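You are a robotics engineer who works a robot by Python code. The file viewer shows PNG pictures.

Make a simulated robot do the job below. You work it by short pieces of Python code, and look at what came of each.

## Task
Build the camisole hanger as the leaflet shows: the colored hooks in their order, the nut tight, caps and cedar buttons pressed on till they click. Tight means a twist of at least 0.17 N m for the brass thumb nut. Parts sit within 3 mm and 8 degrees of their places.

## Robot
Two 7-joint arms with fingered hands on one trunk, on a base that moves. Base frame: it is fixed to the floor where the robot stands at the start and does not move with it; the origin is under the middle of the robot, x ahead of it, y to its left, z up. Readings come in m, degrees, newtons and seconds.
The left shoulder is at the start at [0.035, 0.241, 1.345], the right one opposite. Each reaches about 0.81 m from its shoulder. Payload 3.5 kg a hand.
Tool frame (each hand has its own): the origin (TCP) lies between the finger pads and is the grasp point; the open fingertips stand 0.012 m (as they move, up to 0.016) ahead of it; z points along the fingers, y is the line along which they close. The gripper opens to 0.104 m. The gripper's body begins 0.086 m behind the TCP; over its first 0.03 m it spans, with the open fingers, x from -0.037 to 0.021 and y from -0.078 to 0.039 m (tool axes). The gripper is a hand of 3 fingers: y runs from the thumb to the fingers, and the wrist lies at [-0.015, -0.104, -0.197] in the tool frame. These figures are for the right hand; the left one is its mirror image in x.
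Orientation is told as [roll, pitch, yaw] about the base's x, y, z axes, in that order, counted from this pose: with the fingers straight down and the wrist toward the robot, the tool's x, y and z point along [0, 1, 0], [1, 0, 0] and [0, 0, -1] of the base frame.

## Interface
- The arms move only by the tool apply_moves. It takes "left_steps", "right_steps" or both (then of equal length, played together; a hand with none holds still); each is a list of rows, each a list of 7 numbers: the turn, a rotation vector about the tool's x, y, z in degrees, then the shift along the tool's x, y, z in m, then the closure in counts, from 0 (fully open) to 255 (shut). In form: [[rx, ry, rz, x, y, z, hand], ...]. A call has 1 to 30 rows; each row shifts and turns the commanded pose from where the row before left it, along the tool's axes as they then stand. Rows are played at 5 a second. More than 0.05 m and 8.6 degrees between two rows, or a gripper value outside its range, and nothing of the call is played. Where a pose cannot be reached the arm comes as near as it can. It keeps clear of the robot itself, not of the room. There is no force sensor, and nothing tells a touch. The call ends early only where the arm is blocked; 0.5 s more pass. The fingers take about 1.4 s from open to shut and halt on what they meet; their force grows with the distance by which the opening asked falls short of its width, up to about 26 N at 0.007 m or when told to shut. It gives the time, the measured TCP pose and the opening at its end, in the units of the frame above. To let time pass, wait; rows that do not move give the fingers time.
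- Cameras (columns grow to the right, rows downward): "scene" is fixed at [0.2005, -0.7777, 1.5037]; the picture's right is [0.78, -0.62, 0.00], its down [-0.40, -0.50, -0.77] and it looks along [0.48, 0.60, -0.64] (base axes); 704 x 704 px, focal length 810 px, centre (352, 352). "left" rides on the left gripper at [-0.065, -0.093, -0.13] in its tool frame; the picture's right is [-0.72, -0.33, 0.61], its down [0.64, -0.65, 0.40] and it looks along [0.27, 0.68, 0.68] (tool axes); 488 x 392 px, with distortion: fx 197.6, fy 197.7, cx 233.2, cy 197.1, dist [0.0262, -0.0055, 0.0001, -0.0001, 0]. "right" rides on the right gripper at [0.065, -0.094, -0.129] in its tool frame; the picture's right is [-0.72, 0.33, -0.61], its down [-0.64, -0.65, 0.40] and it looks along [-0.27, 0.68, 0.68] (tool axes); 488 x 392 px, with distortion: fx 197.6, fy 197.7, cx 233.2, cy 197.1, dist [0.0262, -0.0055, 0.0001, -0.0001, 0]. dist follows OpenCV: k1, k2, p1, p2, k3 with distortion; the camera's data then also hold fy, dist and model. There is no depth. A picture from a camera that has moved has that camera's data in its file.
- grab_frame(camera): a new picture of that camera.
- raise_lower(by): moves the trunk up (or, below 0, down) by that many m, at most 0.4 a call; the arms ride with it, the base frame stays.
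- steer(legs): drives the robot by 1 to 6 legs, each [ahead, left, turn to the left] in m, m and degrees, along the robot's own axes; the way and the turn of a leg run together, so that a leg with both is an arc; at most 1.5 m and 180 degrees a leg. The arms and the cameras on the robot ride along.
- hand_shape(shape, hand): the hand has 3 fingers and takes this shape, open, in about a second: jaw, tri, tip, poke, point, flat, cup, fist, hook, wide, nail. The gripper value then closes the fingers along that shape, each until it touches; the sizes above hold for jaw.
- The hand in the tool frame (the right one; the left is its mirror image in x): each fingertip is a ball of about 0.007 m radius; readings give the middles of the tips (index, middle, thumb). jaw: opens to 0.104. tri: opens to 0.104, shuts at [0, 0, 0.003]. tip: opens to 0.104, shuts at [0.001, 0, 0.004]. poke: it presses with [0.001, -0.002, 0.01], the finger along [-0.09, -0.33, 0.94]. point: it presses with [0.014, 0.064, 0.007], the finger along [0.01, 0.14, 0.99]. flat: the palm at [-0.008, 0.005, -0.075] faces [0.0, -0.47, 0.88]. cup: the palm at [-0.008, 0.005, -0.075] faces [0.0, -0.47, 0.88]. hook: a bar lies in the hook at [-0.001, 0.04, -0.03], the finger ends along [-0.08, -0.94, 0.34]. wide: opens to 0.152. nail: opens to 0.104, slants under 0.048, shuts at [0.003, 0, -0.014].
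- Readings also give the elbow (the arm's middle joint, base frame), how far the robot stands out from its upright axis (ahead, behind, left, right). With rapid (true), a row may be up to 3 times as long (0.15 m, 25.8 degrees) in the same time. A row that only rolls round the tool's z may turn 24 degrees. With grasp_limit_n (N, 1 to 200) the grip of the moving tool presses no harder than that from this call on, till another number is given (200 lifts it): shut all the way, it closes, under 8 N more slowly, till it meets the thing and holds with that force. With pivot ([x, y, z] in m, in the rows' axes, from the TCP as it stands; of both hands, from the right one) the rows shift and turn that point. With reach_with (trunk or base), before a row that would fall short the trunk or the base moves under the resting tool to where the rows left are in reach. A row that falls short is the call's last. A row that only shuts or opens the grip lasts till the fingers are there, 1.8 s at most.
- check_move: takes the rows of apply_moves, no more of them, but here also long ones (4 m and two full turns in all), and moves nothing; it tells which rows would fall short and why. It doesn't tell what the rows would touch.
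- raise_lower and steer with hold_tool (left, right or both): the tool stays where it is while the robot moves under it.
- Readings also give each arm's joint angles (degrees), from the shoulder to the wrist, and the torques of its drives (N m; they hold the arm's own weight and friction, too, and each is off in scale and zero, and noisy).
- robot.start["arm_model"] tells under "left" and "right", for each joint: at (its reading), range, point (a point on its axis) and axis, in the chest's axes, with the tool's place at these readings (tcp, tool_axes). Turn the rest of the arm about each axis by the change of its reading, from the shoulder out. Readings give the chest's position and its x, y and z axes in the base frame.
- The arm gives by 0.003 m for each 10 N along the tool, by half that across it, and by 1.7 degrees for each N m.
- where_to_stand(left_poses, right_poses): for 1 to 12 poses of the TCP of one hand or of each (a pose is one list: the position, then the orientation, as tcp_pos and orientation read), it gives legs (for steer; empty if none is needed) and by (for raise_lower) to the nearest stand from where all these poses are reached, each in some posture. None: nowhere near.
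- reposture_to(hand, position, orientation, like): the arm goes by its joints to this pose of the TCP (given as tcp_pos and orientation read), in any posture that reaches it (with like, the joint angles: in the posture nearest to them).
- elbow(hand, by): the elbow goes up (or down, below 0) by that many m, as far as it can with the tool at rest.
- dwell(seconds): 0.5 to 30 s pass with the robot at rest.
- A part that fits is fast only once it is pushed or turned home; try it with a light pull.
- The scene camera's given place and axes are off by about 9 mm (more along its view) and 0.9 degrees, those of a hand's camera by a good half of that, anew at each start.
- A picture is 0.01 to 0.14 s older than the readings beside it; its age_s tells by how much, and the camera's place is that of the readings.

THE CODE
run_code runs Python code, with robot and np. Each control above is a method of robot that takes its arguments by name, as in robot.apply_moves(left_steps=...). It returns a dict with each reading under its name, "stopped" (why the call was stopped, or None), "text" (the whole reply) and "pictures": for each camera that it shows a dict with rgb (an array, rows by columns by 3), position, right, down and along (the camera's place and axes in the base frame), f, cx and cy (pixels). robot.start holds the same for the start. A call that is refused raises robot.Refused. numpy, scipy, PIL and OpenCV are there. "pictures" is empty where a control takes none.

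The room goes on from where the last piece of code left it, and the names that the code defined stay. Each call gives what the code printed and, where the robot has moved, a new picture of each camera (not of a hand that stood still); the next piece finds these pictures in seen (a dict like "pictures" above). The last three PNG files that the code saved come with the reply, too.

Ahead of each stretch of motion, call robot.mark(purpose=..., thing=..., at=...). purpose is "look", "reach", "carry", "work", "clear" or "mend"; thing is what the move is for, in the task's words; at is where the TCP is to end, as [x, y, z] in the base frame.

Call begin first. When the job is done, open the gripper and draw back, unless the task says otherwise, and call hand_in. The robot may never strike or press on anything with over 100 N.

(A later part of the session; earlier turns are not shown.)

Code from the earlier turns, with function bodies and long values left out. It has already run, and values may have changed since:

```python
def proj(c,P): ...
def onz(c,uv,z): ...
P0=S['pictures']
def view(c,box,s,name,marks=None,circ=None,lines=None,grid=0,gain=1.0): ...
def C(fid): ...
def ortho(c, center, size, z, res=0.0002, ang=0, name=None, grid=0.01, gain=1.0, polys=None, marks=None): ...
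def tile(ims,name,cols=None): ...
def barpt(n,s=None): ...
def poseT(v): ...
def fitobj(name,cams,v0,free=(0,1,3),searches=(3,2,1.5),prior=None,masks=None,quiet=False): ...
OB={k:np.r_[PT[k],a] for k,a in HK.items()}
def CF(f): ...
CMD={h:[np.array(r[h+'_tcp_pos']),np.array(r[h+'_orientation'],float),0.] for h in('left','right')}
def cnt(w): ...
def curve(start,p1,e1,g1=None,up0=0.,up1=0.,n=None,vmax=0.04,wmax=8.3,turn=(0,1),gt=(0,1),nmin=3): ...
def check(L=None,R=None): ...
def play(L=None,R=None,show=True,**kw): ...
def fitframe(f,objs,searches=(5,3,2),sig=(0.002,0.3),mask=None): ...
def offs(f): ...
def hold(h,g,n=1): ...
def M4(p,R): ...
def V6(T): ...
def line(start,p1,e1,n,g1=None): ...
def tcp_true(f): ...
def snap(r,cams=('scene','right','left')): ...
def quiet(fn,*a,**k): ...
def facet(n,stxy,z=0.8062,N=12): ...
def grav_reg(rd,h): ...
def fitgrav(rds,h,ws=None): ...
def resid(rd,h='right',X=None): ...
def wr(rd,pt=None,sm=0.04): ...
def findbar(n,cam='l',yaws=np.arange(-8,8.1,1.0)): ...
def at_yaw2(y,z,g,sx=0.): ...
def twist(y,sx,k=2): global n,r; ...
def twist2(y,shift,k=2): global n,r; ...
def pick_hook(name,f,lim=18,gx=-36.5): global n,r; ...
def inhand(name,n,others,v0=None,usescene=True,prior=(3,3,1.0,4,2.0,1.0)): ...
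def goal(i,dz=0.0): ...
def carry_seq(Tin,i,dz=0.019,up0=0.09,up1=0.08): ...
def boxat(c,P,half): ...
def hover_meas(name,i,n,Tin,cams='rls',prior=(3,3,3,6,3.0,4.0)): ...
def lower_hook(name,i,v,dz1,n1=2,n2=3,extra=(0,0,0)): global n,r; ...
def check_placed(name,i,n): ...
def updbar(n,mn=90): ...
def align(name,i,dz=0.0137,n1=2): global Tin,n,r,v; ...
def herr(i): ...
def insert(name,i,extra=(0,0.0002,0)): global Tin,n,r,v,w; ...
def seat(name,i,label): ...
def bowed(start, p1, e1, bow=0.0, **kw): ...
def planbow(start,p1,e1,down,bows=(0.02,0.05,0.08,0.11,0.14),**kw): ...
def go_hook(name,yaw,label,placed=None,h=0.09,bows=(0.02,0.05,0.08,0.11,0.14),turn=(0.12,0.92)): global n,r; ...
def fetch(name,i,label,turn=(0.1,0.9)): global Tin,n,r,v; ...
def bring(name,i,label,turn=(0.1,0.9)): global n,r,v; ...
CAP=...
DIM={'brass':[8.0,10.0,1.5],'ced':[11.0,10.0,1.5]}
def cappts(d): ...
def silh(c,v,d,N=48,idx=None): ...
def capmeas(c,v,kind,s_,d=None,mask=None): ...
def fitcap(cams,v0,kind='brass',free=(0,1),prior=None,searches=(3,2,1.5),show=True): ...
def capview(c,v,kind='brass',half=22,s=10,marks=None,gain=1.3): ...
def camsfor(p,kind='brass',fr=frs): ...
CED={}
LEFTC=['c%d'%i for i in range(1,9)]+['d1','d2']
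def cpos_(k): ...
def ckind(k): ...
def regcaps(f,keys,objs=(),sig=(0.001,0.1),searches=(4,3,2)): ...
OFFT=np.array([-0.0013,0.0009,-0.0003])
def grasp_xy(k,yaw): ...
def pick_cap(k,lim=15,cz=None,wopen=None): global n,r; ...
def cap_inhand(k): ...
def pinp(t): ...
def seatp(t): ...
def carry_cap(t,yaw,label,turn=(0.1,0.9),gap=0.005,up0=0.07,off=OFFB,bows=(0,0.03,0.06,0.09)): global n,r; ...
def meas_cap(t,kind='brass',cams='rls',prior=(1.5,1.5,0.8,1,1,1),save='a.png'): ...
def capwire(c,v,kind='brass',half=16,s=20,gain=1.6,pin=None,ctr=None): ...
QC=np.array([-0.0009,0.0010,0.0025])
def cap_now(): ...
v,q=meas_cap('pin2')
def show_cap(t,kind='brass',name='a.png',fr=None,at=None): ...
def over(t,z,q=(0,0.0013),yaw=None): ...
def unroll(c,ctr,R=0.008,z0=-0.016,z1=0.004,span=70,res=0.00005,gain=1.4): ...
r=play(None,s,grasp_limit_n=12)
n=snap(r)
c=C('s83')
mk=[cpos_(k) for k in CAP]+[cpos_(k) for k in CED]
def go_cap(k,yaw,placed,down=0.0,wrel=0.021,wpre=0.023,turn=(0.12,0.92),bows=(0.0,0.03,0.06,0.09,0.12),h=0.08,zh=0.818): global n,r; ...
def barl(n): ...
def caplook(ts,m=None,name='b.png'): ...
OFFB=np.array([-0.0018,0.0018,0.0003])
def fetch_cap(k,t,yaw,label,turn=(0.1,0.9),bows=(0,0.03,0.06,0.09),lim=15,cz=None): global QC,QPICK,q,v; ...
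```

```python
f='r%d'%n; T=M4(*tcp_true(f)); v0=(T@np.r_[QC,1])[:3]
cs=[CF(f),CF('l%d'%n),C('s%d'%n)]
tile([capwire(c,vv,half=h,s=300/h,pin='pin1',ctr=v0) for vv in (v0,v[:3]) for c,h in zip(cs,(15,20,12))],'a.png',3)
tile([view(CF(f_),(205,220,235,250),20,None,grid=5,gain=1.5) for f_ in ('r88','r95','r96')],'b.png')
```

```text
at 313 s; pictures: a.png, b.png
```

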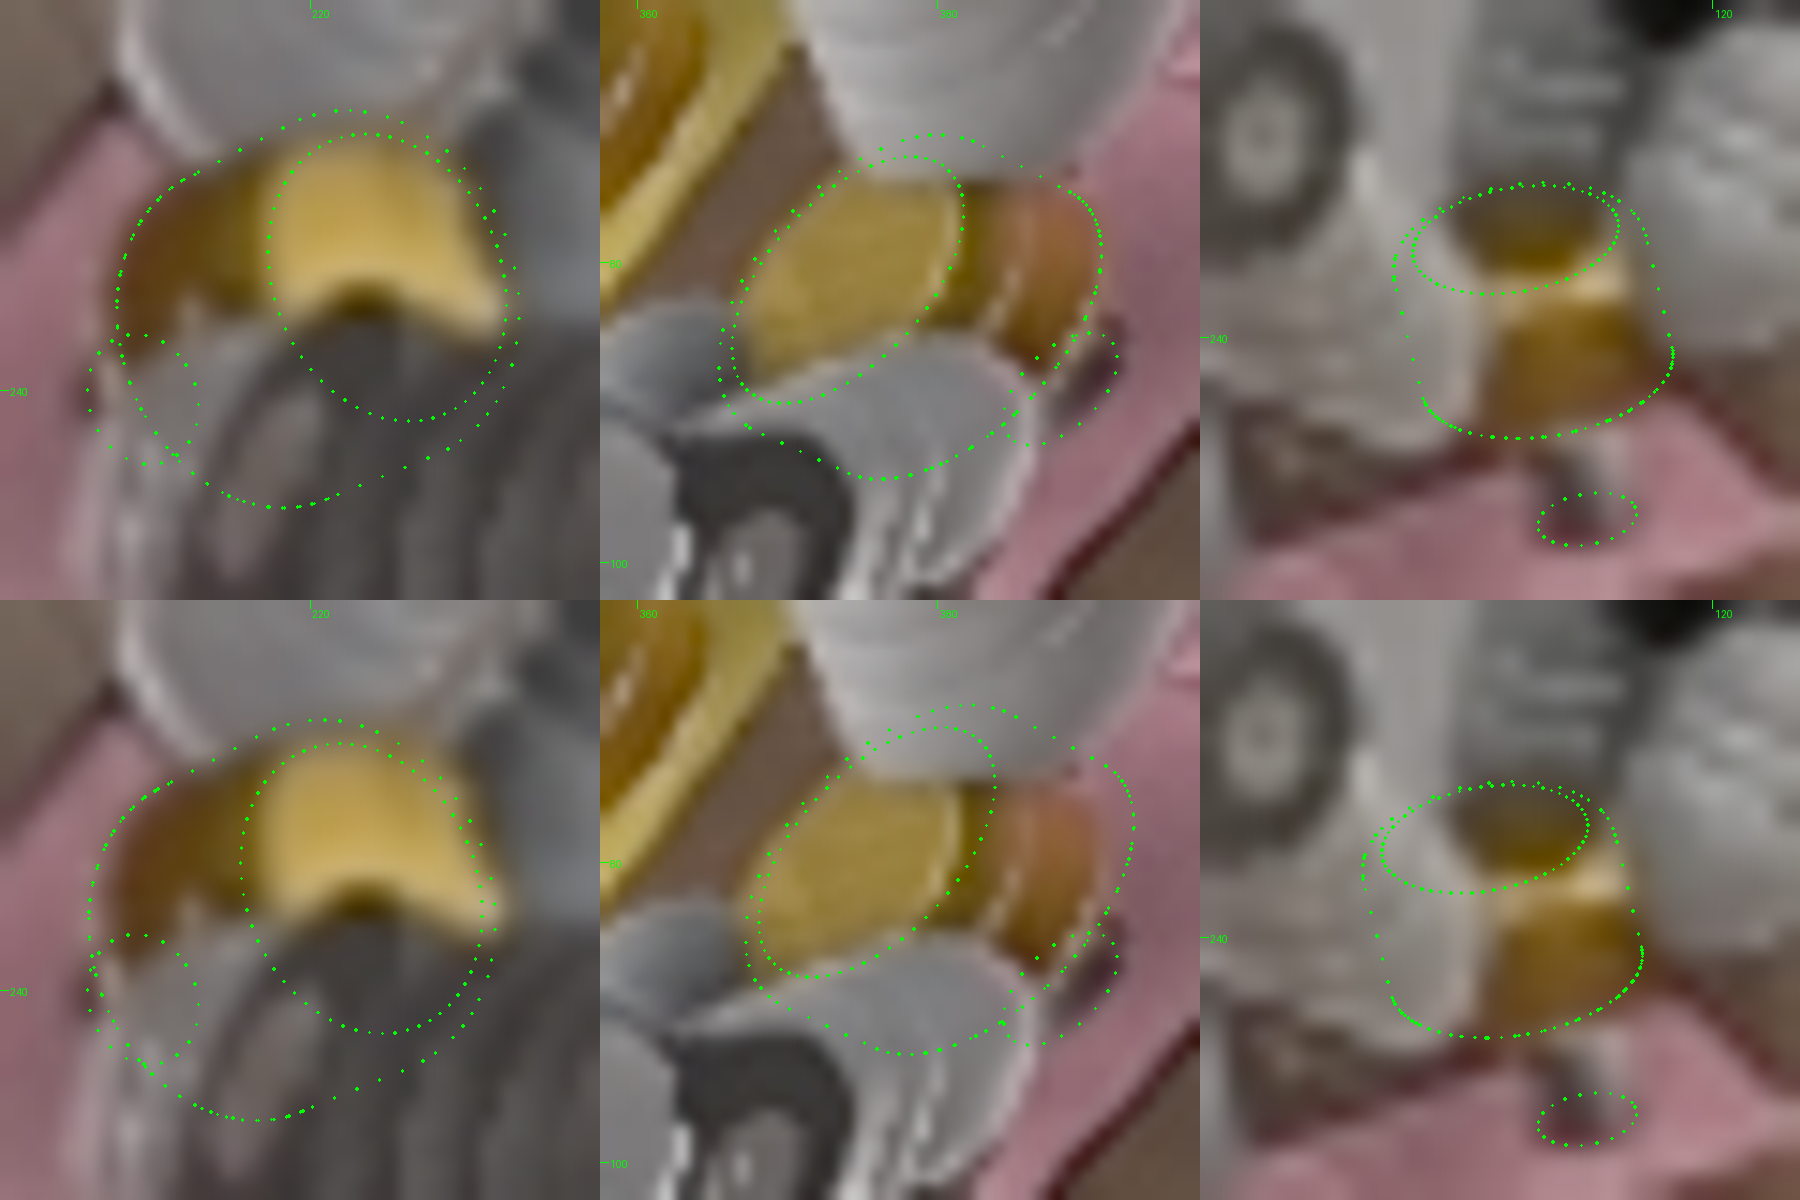

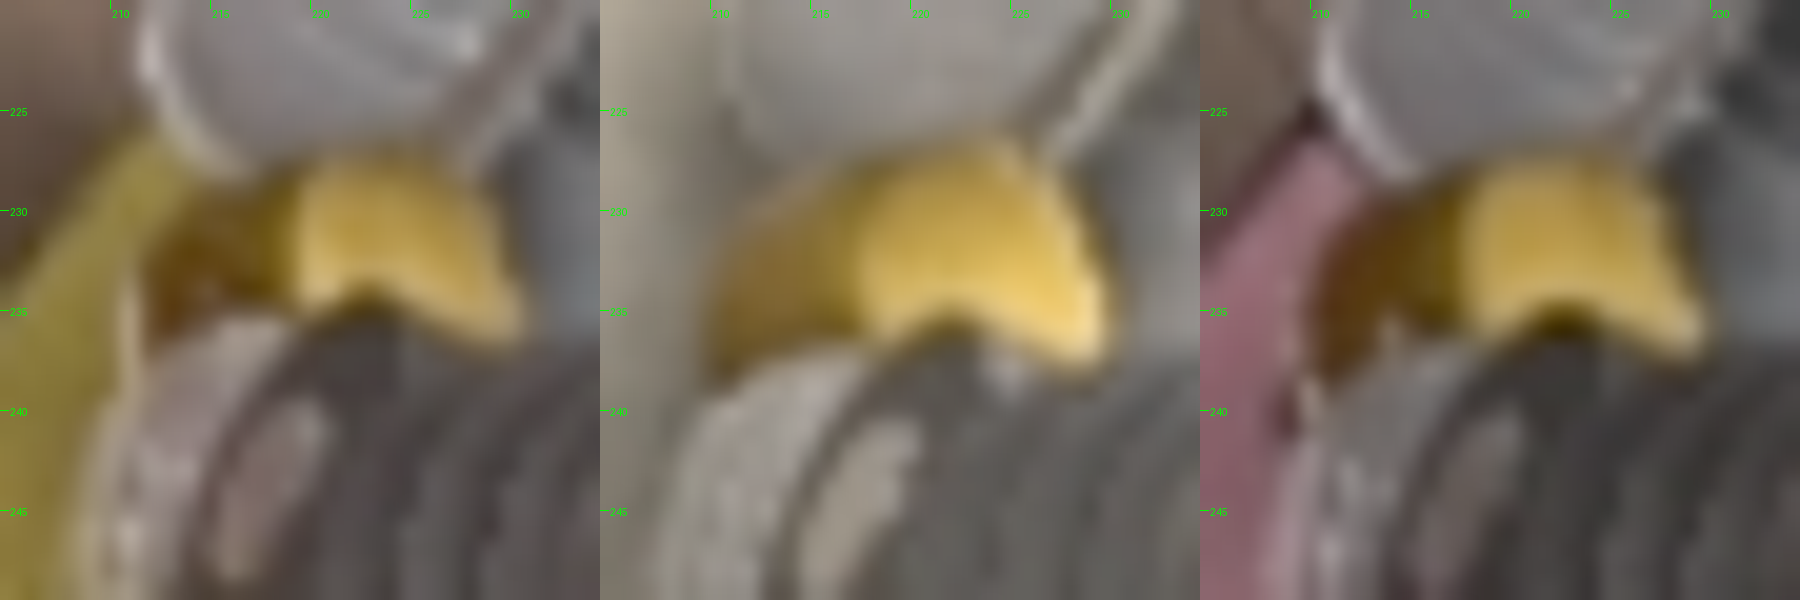

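```python
QC=np.array([-0.0006,0.0008,0.0024])
def set_cap(t,label,h=0.0030):
    global r,n,P0
    e=cap_now()-seatp(t); print('err',(e*1e3).round(2)); P0=CMD['right'][0]-e; E=CMD['right'][1]
    s=line(CMD['right'],P0+[0,0,0.0078],E,1); s+=line(s[-1],P0+[-0.0002,0,h],E,2)
    robot.mark(purpose='carry',thing=label,at=s[-1][0].round(4).tolist())
    r=play(None,s,show=False); n=snap(r); updbar(n)
    quiet(fitframe,'r%d'%n,['bar'],sig=(0.001,0.1),searches=(4,3,2,1.5)); e=cap_now()-seatp(t); print(n,'cap-seat',(e*1e3).round(2),'F',wr(r)[0][:3],'w',r['right_grip_width'])
    return e
e=set_cap('pin1','brass cap (pin 1)'); caplook(['pin1'],name='a.png')
if e[2]<0.0052:
    OFFP=offs('r%d'%n)[0]*[1,1,0]+[0,0,0.0002]; print(OFFP); E=CMD['right'][1].copy()
    robot.mark(purpose='work',thing='brass cap (pin 1)',at=over('pin1',0.812).round(4).tolist())
    s=hold('right',cnt(0.016)); s+=line(s[-1],over('pin1',0.8215),E,2); s+=[[s[-1][0],E,255]]
    r=play(None,s); n=snap(r); print(n); updbar(n); caplook(['pin1','pin2'])
```

```text
err [-0.26  0.65 11.06]
bar [0.5739 0.1711 0.7935 0.0034] moved [0.01 0.05] -0.0 186
97 cap-seat [ 0.67 -1.44  2.09] F [ 0.32 -0.27  0.43] w 0.0064
[-0.00100878  0.00087535  0.0002    ]
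t 316.5 stopped None chest [0.2003, 0.0693, 1.2196]
right [0.557, 0.3399, 0.8223] [0.1, -0.1, 10.2] w 0.0 err mm [-1.8  1.8  1. ] [ 0.1 -0.1  0.2] 
  q [63.2, -6.2, -88.3, 73.3, 19.9, -91.3, 99.2] elbow [0.5211, 0.0373, 1.0557] 
  tips [[0.0078, 0.0004, 0.0037], [-0.0089, 0.0034, 0.0027], [-0.0012, -0.0052, 0.0029]] 
  tq [12.18, -3.45, 4.65, 2.9, -0.52, 0.03, 0.13]
98
bar [0.5739 0.1711 0.7935 0.0009] moved [-0.   -0.04] -0.0 202
at 317 s; pictures: scene, right, a.png, b.png
```

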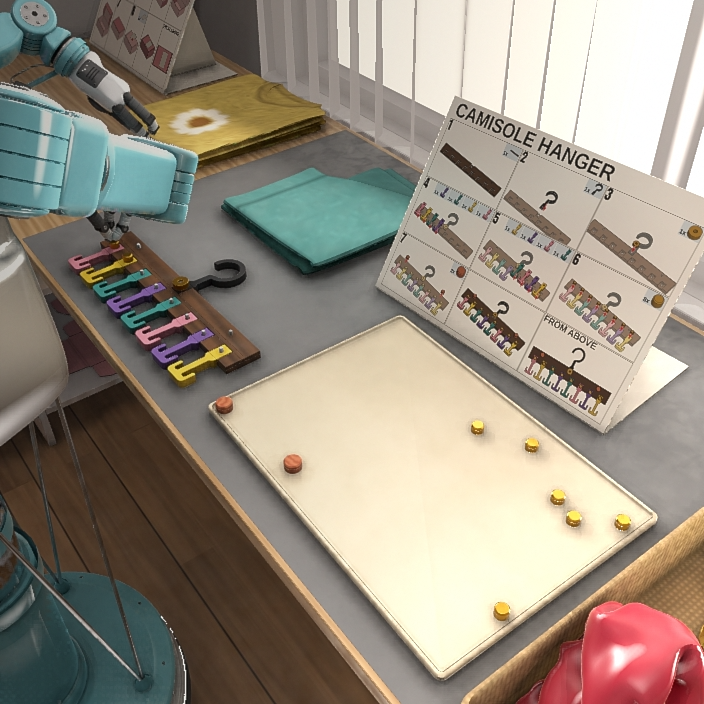

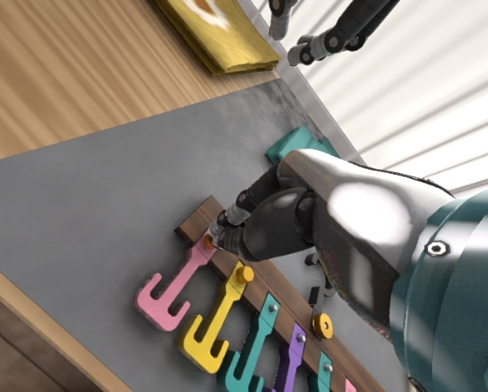

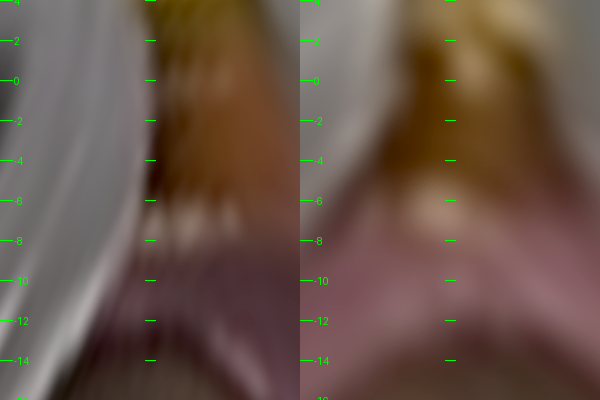

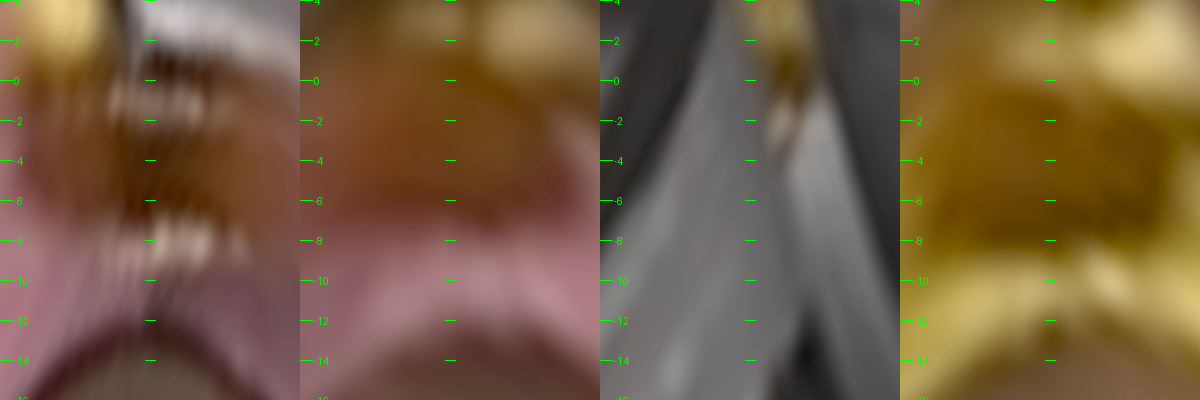

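```python
OFFP=np.array([-0.0012,0.0016,0.0004])
ims=[]
for z,k in ((0.8125,2),(0.8065,2)):
    s=line(CMD['right'],over('pin1',z),E,k)
    r=play(None,s,show=False); n=snap(r); updbar(n)
    for c_ in 'rl': quiet(fitframe,c_+str(n),['bar'],sig=(0.001,0.1),searches=(4,3,2,1.5))
    print(n,'tcp',(tcp_true('r%d'%n)[0]-seatp('pin1')).round(4),'F',wr(r)[0][:3],r['right_fingertips'])
    g=seatp('pin1'); ims+=[unroll(CF('l%d'%n),g),unroll(CF('r%d'%n),g),unroll(C('s%d'%n),g)]
tile(ims,'a.png',6)
```

```text
bar [0.5738 0.171  0.7935 0.0178] moved [-0.08 -0.02] 0.02 200
99 tcp [-0.0014  0.0009  0.0124] F [1.03 0.63 9.2 ] [[0.0081, 0.0011, 0.0034], [-0.0094, 0.0019, 0.0029], [-0.0012, -0.0052, 0.0029]]
bar [0.5737 0.1711 0.7935 0.021 ] moved [-0.06  0.03] 0.0 197
100 tcp [-0.0006  0.0007  0.0112] F [ 2.17 -1.03 19.23] [[0.0084, 0.0, 0.0032], [-0.0086, 0.0022, 0.0018], [-0.0012, -0.0052, 0.0029]]
at 320 s; pictures: scene, right, a.png
```

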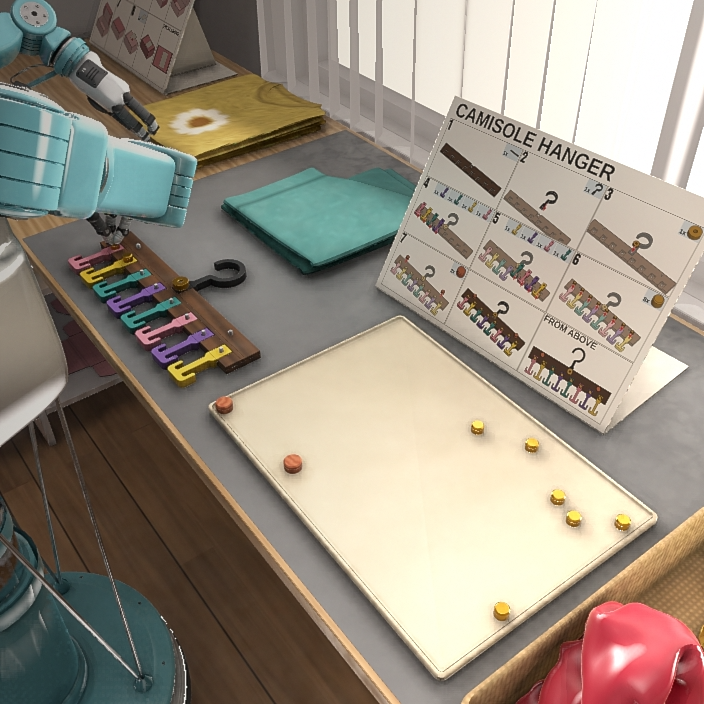

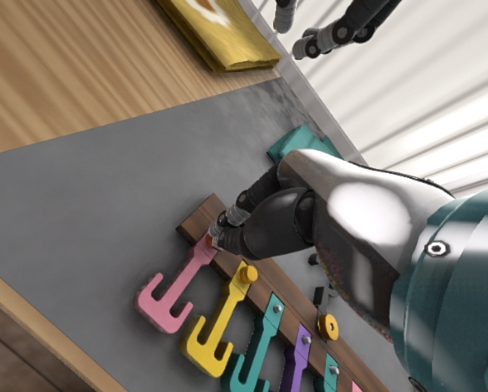

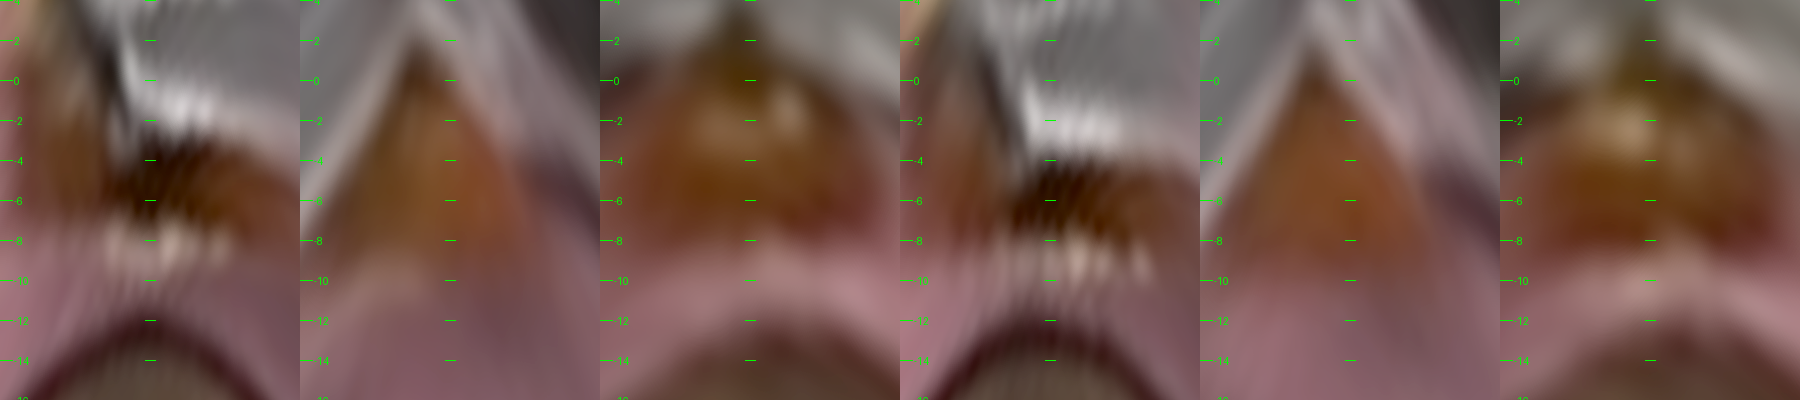

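```python
def barlift(m=None):
    m=n if m is None else m
    b=quiet(fitobj,'bar',[C('s%d'%m),C('l%d'%m)],np.r_[OB['bar'],0,0],free=range(6),prior=(2,2,5,1,2,2),searches=(4,3,2,1.5)); return b
def liftat(t,b): p,R=poseT(b); return ((p+R@barpt(t)*1e-3)-pinp(t))*1e3
def regrip_pull(t,label,wo=0.019,q=(-0.0006,0.0008)):
    global r,n
    E=CMD['right'][1].copy()
    robot.mark(purpose='work',thing=label+', light pull',at=over(t,0.8095).round(4).tolist())
    s=line(CMD['right'],over(t,0.8185,q),E,2); s+=[[s[-1][0],E,cnt(wo)]]
    s+=line(s[-1],over(t,0.8068,q),E,2); s+=[[s[-1][0],E,255]]; s+=line(s[-1],over(t,0.8100,q),E,2)
    r=play(None,s,show=False,grasp_limit_n=12); n=snap(r); print(n,'F',wr(r)[0][:3],'w',r['right_grip_width'],'bar lifted at the pin, mm',liftat(t,barlift()).round(2))
regrip_pull('pin1','brass cap (pin 1)')
tile([view(C('l100'),(340,40,460,160),6,None,grid=20,gain=1.3),view(C('l%d'%n),(340,40,460,160),6,None,grid=20,gain=1.3)],'b.png')
```

```text
101 F [-0.43 -0.1  -1.92] w 0.0101 bar lifted at the pin, mm [-0.13 -0.54  2.35]
at 324 s; pictures: scene, right, b.png
```

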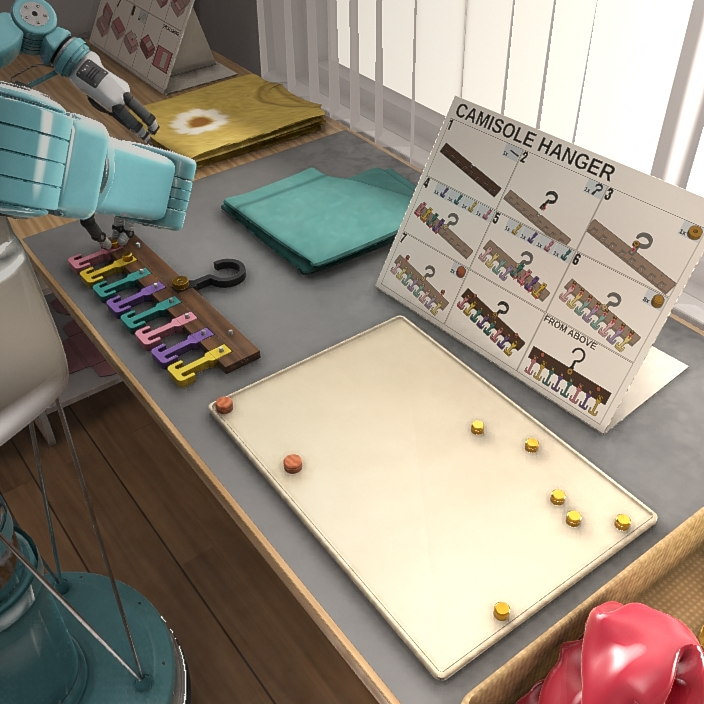

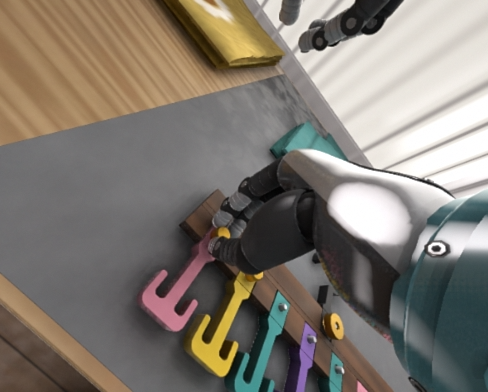

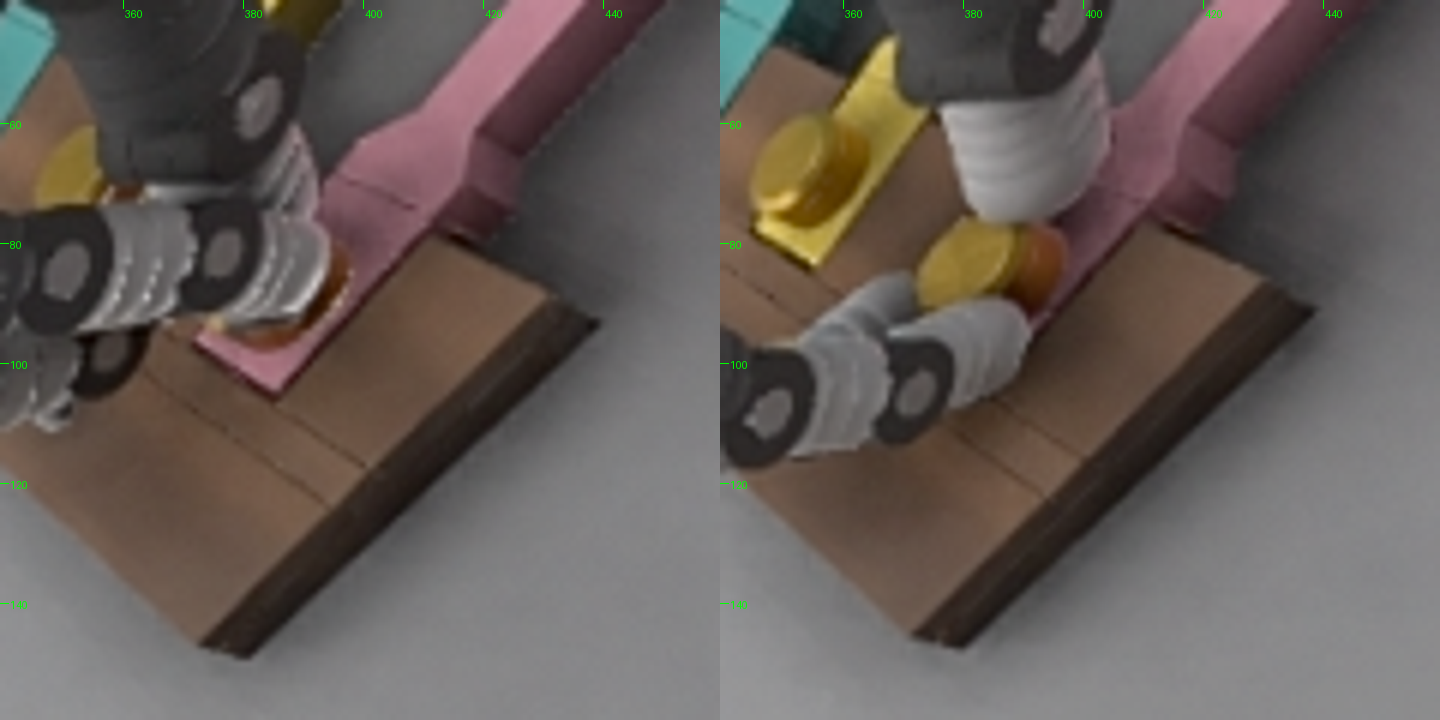

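```python
CZ=0.8007
def fetch_cap(k,t,yaw,label,turn=(0.1,0.9),bows=(0,0.03,0.06,0.09),lim=15,cz=None):
    global QC,QPICK
    pick_cap(k,lim=lim,cz=cz); QPICK=cap_inhand(k)
    import shutil; shutil.copy('a.png','b.png')
    w0=0.008 if k[0]=='c' else 0.017
    if abs(r['right_grip_width']-w0)>0.0035 or np.linalg.norm(QPICK[:2]-[-0.0006,0.0008])>0.002: print('grip odd'); return False
    QC=np.array([-0.0006,0.0008,np.clip(0.5*QPICK[2]+0.00125,0.0018,0.0035)])
    if not carry_cap(t,yaw,label,turn=turn,off=OFFB,bows=bows): return False
    hover_look(t,ckind(k)); return True
def hover_look(t,kind='brass'):
    for k in 'rl': quiet(fitframe,k+str(n),['bar'],sig=(0.001,0.1),searches=(4,3,2,1.5))
    f='r%d'%n; v0=cap_now(); print('offs',(offs(f)[0]*1e3).round(1),offs(f)[1].round(1),'cap-seat',((v0-seatp(t))*1e3).round(2),'QC',QC.round(4),'F',wr(r)[0][:3])
    cs=[CF(f),CF('l%d'%n),C('s%d'%n)]; k=DIM[kind][0]/8
    hl=int(max(10,min(20,5.6/np.linalg.norm(cs[1]['position']-v0)))*k)
    tile([capwire(c,v0,kind,half=h,s=300/h,pin=t) for c,h in zip(cs,(int(15*k),hl,int(12*k)))],'a.png',3)
if go_cap('c3',10,'brass cap (pin 1)',down=0.0032):
    caplook(['pin1','pin2'],name='c.png')
    o=offs('r%d'%n)[0]
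    if np.linalg.norm(o-OFFT)<0.003: fetch_cap('c3','pin3',10,'brass cap (pin 3)')
```

```text
bow 0.0 rows 31
t 332.1 stopped None chest [0.1994, 0.0683, 1.2216]
right [0.7287, -0.3217, 0.8187] [0.2, -0.1, 10.2] w 0.0208 err mm [-3.2  0.3  0.4] [ 0.2 -0.1  0.2] 
  q [53.2, 99.0, -96.9, 98.1, 21.0, -10.4, 81.9] elbow [0.4555, -0.4106, 1.2303] 
  tips [[0.0097, 0.0189, 0.004], [-0.008, 0.0179, 0.0037], [0.0004, -0.019, 0.003]] 
  tq [3.46, 7.65, 4.5, -0.31, -0.11, 0.13, 0.15]
102
bar [0.5738 0.1715 0.7935 0.0245] moved [0.03 0.4 ] 0.0 205
r102 reg on ['c3', 'c5', 'c6', 'c7'] world mm [1.01 0.34 0.41] n 219 offs [-1.9  1.   0.5] [ 0.2  -0.1   0.24]
t 334.6 stopped None chest [0.1994, 0.0682, 1.2216]
right [0.7314, -0.3218, 0.8004] [0.2, -0.1, 10.2] w 0.0086 err mm [-0.9  0.3 -0. ] [ 0.2 -0.1  0.2] 
  q [59.7, 96.5, -105.0, 95.5, 11.6, -10.0, 90.9] elbow [0.4654, -0.4047, 1.2177] 
  tips [[0.009, 0.0118, 0.0049], [-0.0087, 0.0118, 0.0037], [-0.0007, -0.0109, 0.0034]] 
  tq [3.13, 6.69, 4.47, -0.24, -0.06, 0.11, 0.12]
103 wrench [-0.02  0.47  2.14  0.    0.   -0.  ]
r103 reg on ['c5', 'c6', 'c7'] world mm [-0.74  1.26  0.43] n 174 offs [-1.9  1.4  0.6] [ 0.14 -0.11  0.19]
brass fit [ 0.7319 -0.3206  0.7983] [0. 0.] n [30] mad 0.29 sd [0.37 0.16 0.4 ]
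cap top in tool mm [-0.1   1.45  2.79]
bow 0 rows 26
t 340.4 stopped None chest [0.1995, 0.0683, 1.2211]
right [0.5567, 0.2429, 0.8167] [0.1, -0.1, 10.2] w 0.0 err mm [-3.1  0.7 -0.4] [ 0.1 -0.1  0.2] 
  q [61.7, 11.5, -92.1, 99.2, 19.1, -97.6, 105.6] elbow [0.5644, -0.0464, 1.0434] 
  tips [[0.0096, 0.005, 0.0036], [-0.0075, 0.0032, 0.0033], [0.0013, -0.0006, 0.0018]] 
  tq [11.83, -2.13, 5.37, 2.54, -0.51, -0.1, 0.11]
104
bar [0.5738 0.1715 0.7935 0.0108] moved [0.04 0.  ] -0.01 166
offs [-2.2  2.2 -0.2] [ 0.1 -0.2  0.2] cap-seat [-0.49  0.37 10.8 ] QC [-0.0006  0.0008  0.0026] F [-0.44 -0.16 -0.29]
at 341 s; pictures: scene, right, c.png, b.png, a.png
```

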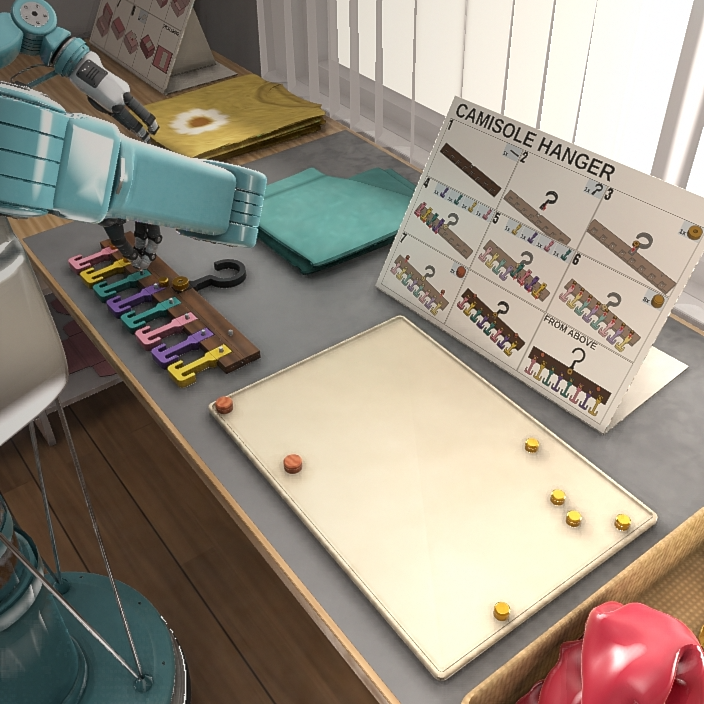

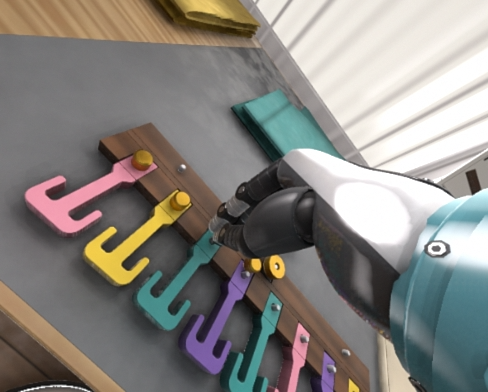

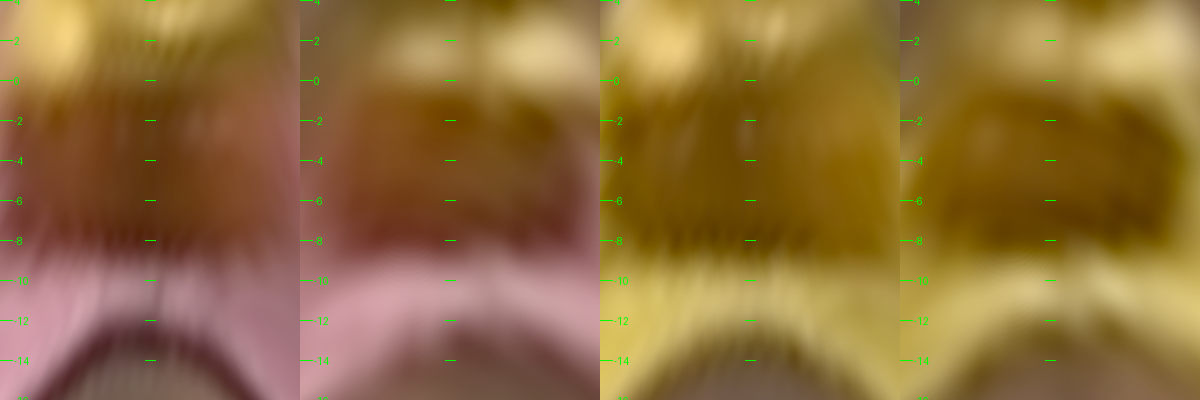

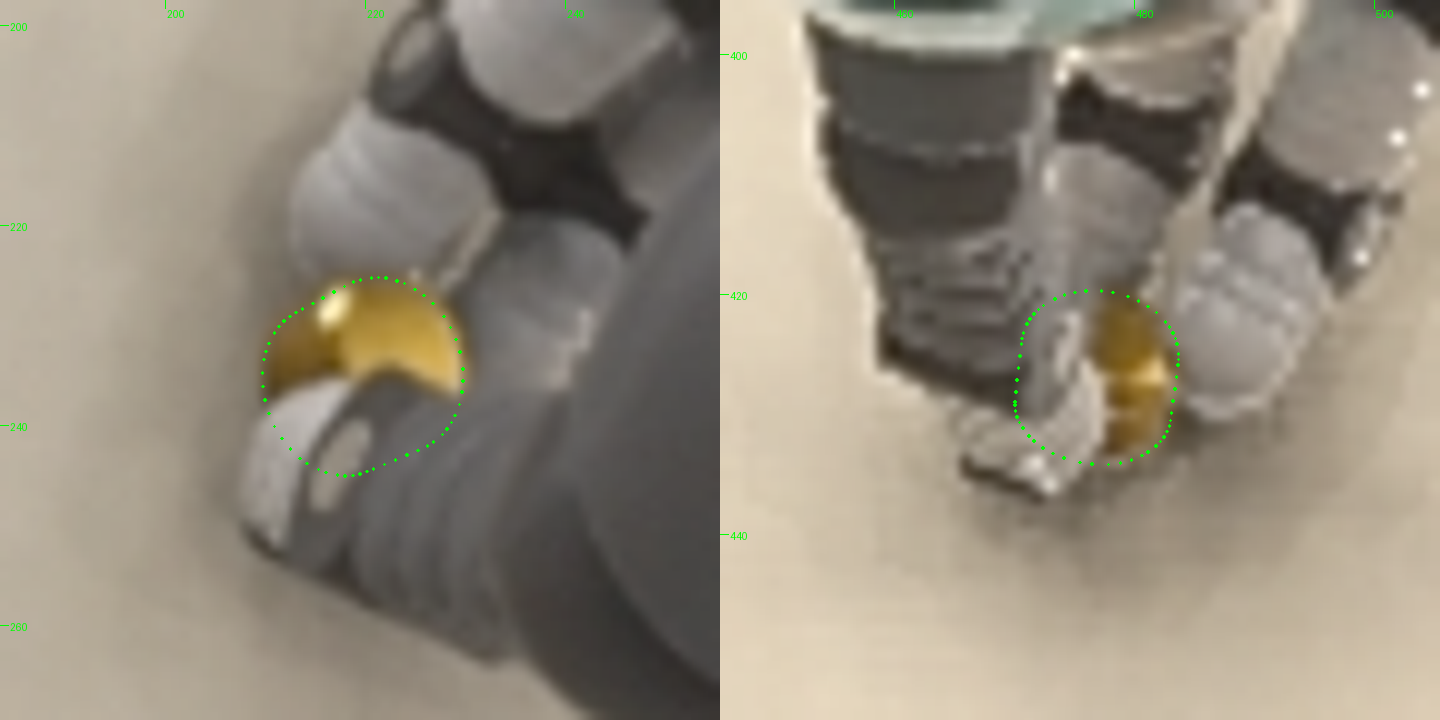

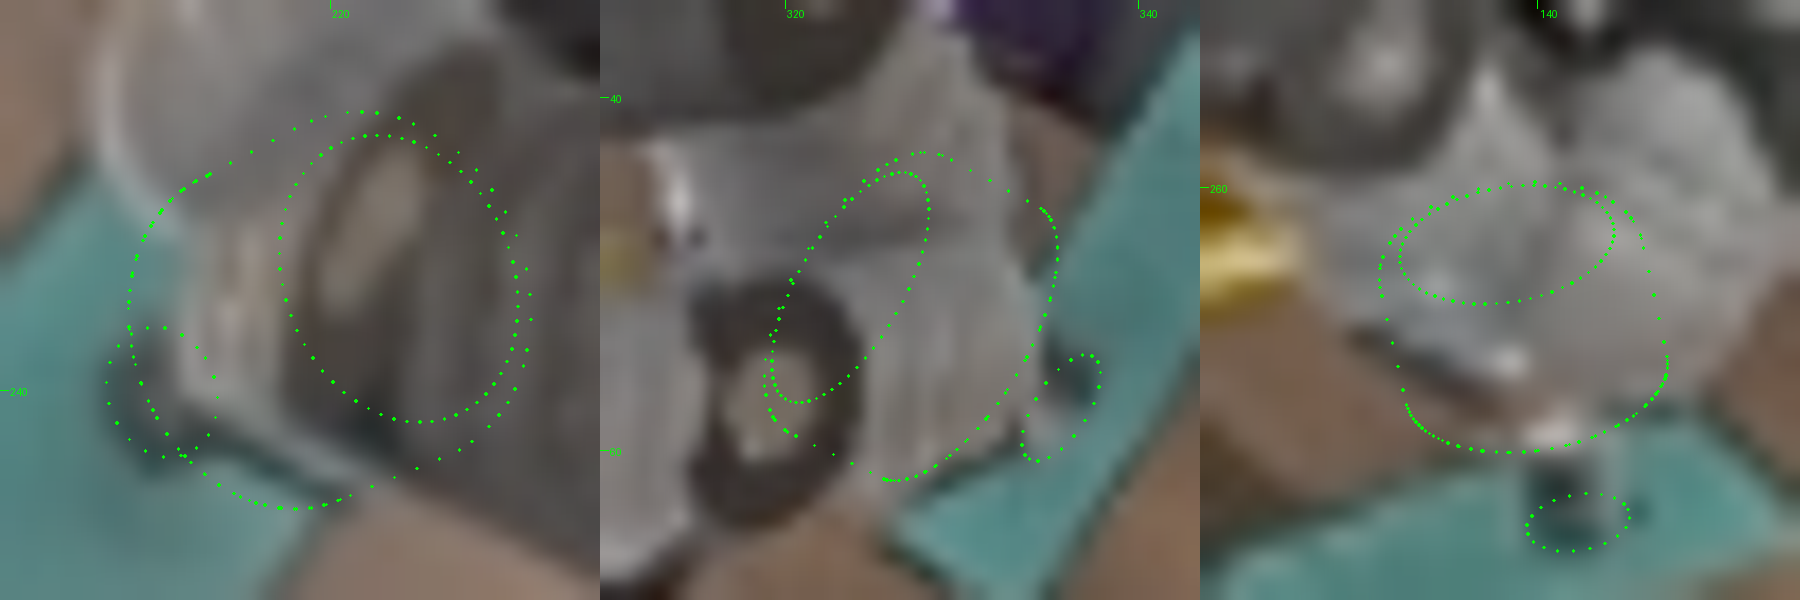

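```python
p4=seatp('pin4'); cs=[CF('r%d'%n),CF('l%d'%n),C('s%d'%n)]
B=[boxat(c,p4+[0.008,-0.004,-0.004],(h,h)) for c,h in zip(cs,(30,25,25))]; print(B)
tile([view(c,b,600/(b[2]-b[0]),None,grid=10,gain=1.3,marks=proj(c,[pinp('pin4'),pinp('pin5')])) for c,b in zip(cs,B)],'a.png')
```

```text
[(223, 240, 283, 300), (284, 26, 334, 76), (136, 258, 186, 308)]
at 341 s; pictures: a.png
```

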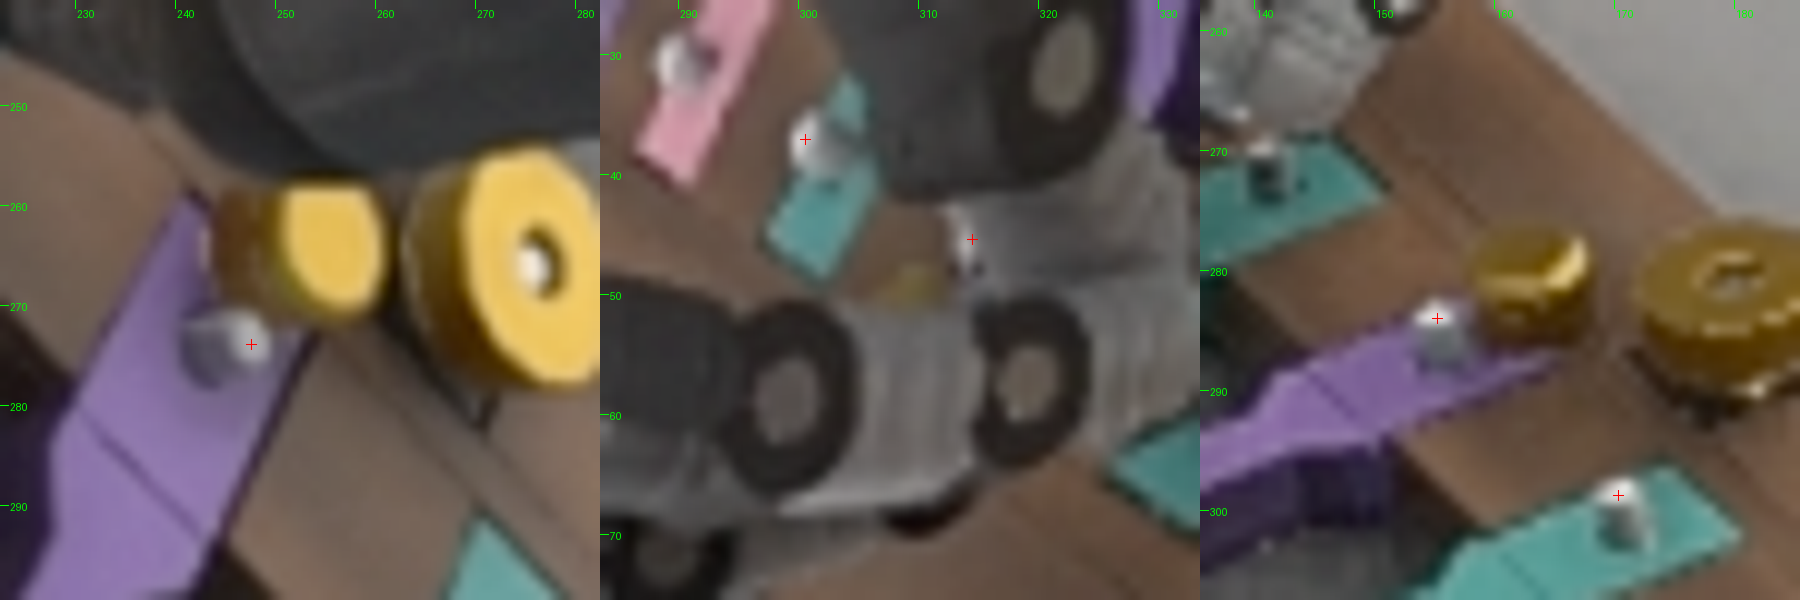

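```python
v0=onz(cs[0],np.array([[256.3,263.6]]),0.8035)[0]; print(v0, onz(cs[2],np.array([[162.8,279.0]]),0.8035)[0])
vv=fitcap([cs[0],cs[2]],v0,free=(0,1),searches=(2,1.5)); 
tile([capwire(c,vv,half=h,s=300/h,pin='pin4') for c,h in zip(cs,(18,15,12))],'a.png',3)
for nm,p in (('pin4',pinp('pin4')),('nut',pinp('stud')),('pin3',pinp('pin3'))):
    d=(p-vv[:3])[:2]; print(nm,(d*1e3).round(1),round(np.linalg.norm(d)*1e3,1),round(np.degrees(np.arctan2(d[1],d[0]))))
```

```text
[0.57245964 0.19409348 0.8035    ] [0.57223283 0.19515086 0.8035    ]
brass fit [0.5719 0.1951 0.8035] [0. 0.] n [16, 30] mad 0.16 sd [0.16 0.17]
pin4 [-12.9   0.4] 12.9 178
nut [ 17.1 -23.6] 29.2 -54
pin3 [-12.9  48.4] 50.1 105
at 341 s; pictures: a.png
```

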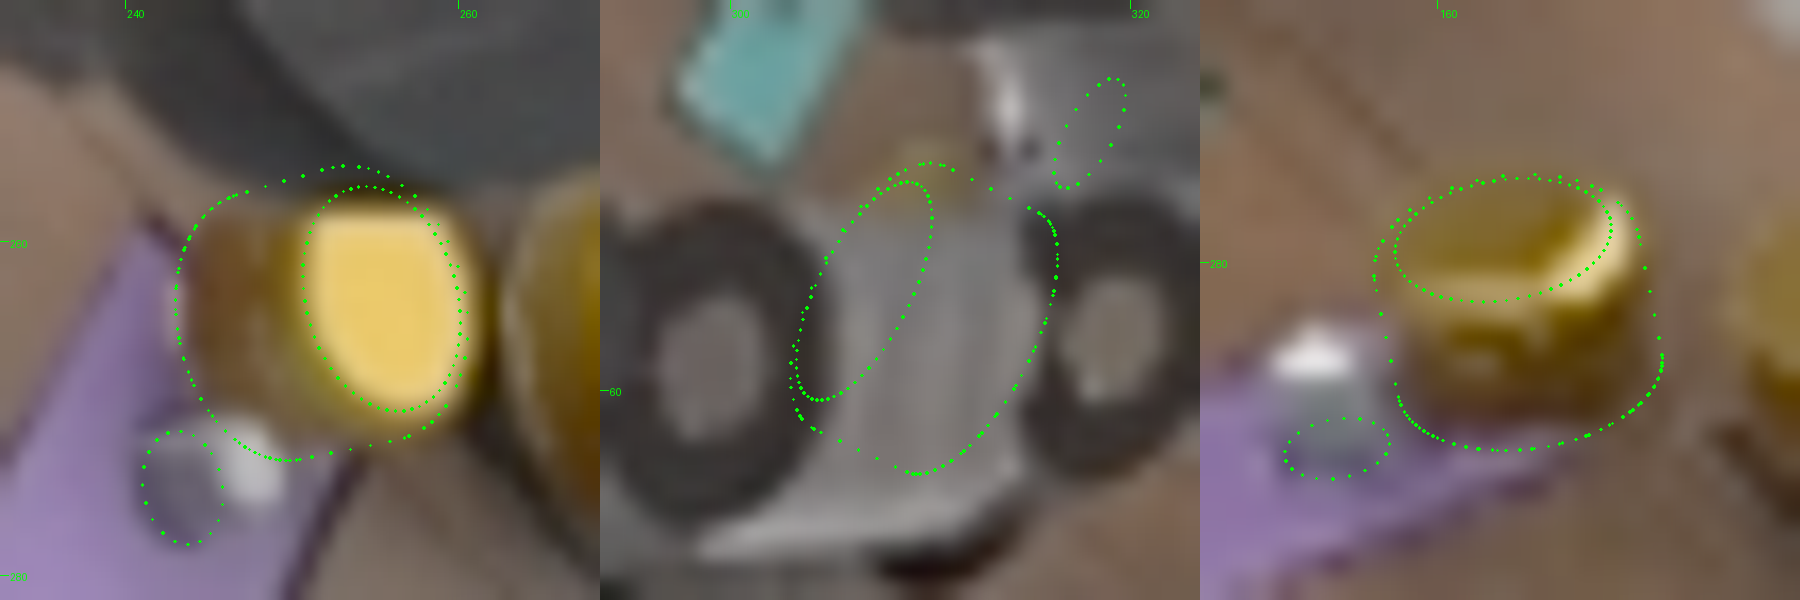

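```python
CAP['c3']=np.array([0.5720,0.1948,0.8035]); LEFTC.append('c3')
p=np.r_[grasp_xy('c3',70),0.824]-OFFB
s=curve(CMD['right'],p,70,g1=cnt(0.022),up0=0.02,up1=0.012,nmin=8,turn=(0.05,0.95))
ck=check(None,s+line(s[-1],s[-1][0]-[0,0,0.02],s[-1][1],1))
robot.mark(purpose='mend',thing='brass cap that slipped onto the bar',at=(p-[0,0,0.019]).round(4).tolist())
if 'every row' in ck['text']:
    r=play(None,s); n=snap(r); print(n); updbar(n)
    quiet(fitframe,'r%d'%n,['bar'],sig=(0.001,0.1),searches=(4,3,2,1.5)); print(offs('r%d'%n))
    cs=[CF('r%d'%n),C('l%d'%n),C('s%d'%n)]
    tile([capwire(c,CAP['c3'],half=h,s=300/h,pin='pin4') for c,h in zip(cs,(30,20,20))],'a.png',3)
```

```text
check 11 rows: every row is in reach
right fingertips at the last pose, as now bent (base frame): [[0.565, 0.201, 0.8], [0.581, 0.193, 0.801], [0.57, 0.192, 0.802]]
t 343.2 stopped None chest [0.1995, 0.0682, 1.2212]
right [0.571, 0.1923, 0.8236] [-0.1, 0.0, 70.0] w 0.021 err mm [-2.4  0.4 -0.1] [-0.  -0.1  0. ] 
  q [74.9, 37.1, -104.3, 112.4, 30.5, -47.3, 56.4] elbow [0.615, -0.1645, 1.1198] 
  tips [[0.0084, 0.0179, 0.0039], [-0.0069, 0.018, 0.004], [-0.0001, -0.0197, 0.0029]] 
  tq [11.11, 0.08, 5.69, 2.16, -0.24, 0.33, 0.17]
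105
bar [0.5737 0.1715 0.7935 0.0398] moved [-0.08  0.02] 0.03 178
(array([-0.00254866,  0.00137699, -0.00012147]), array([-0.23876677, -0.08039919,  0.00300373]))
at 343 s; pictures: scene, right, a.png
```

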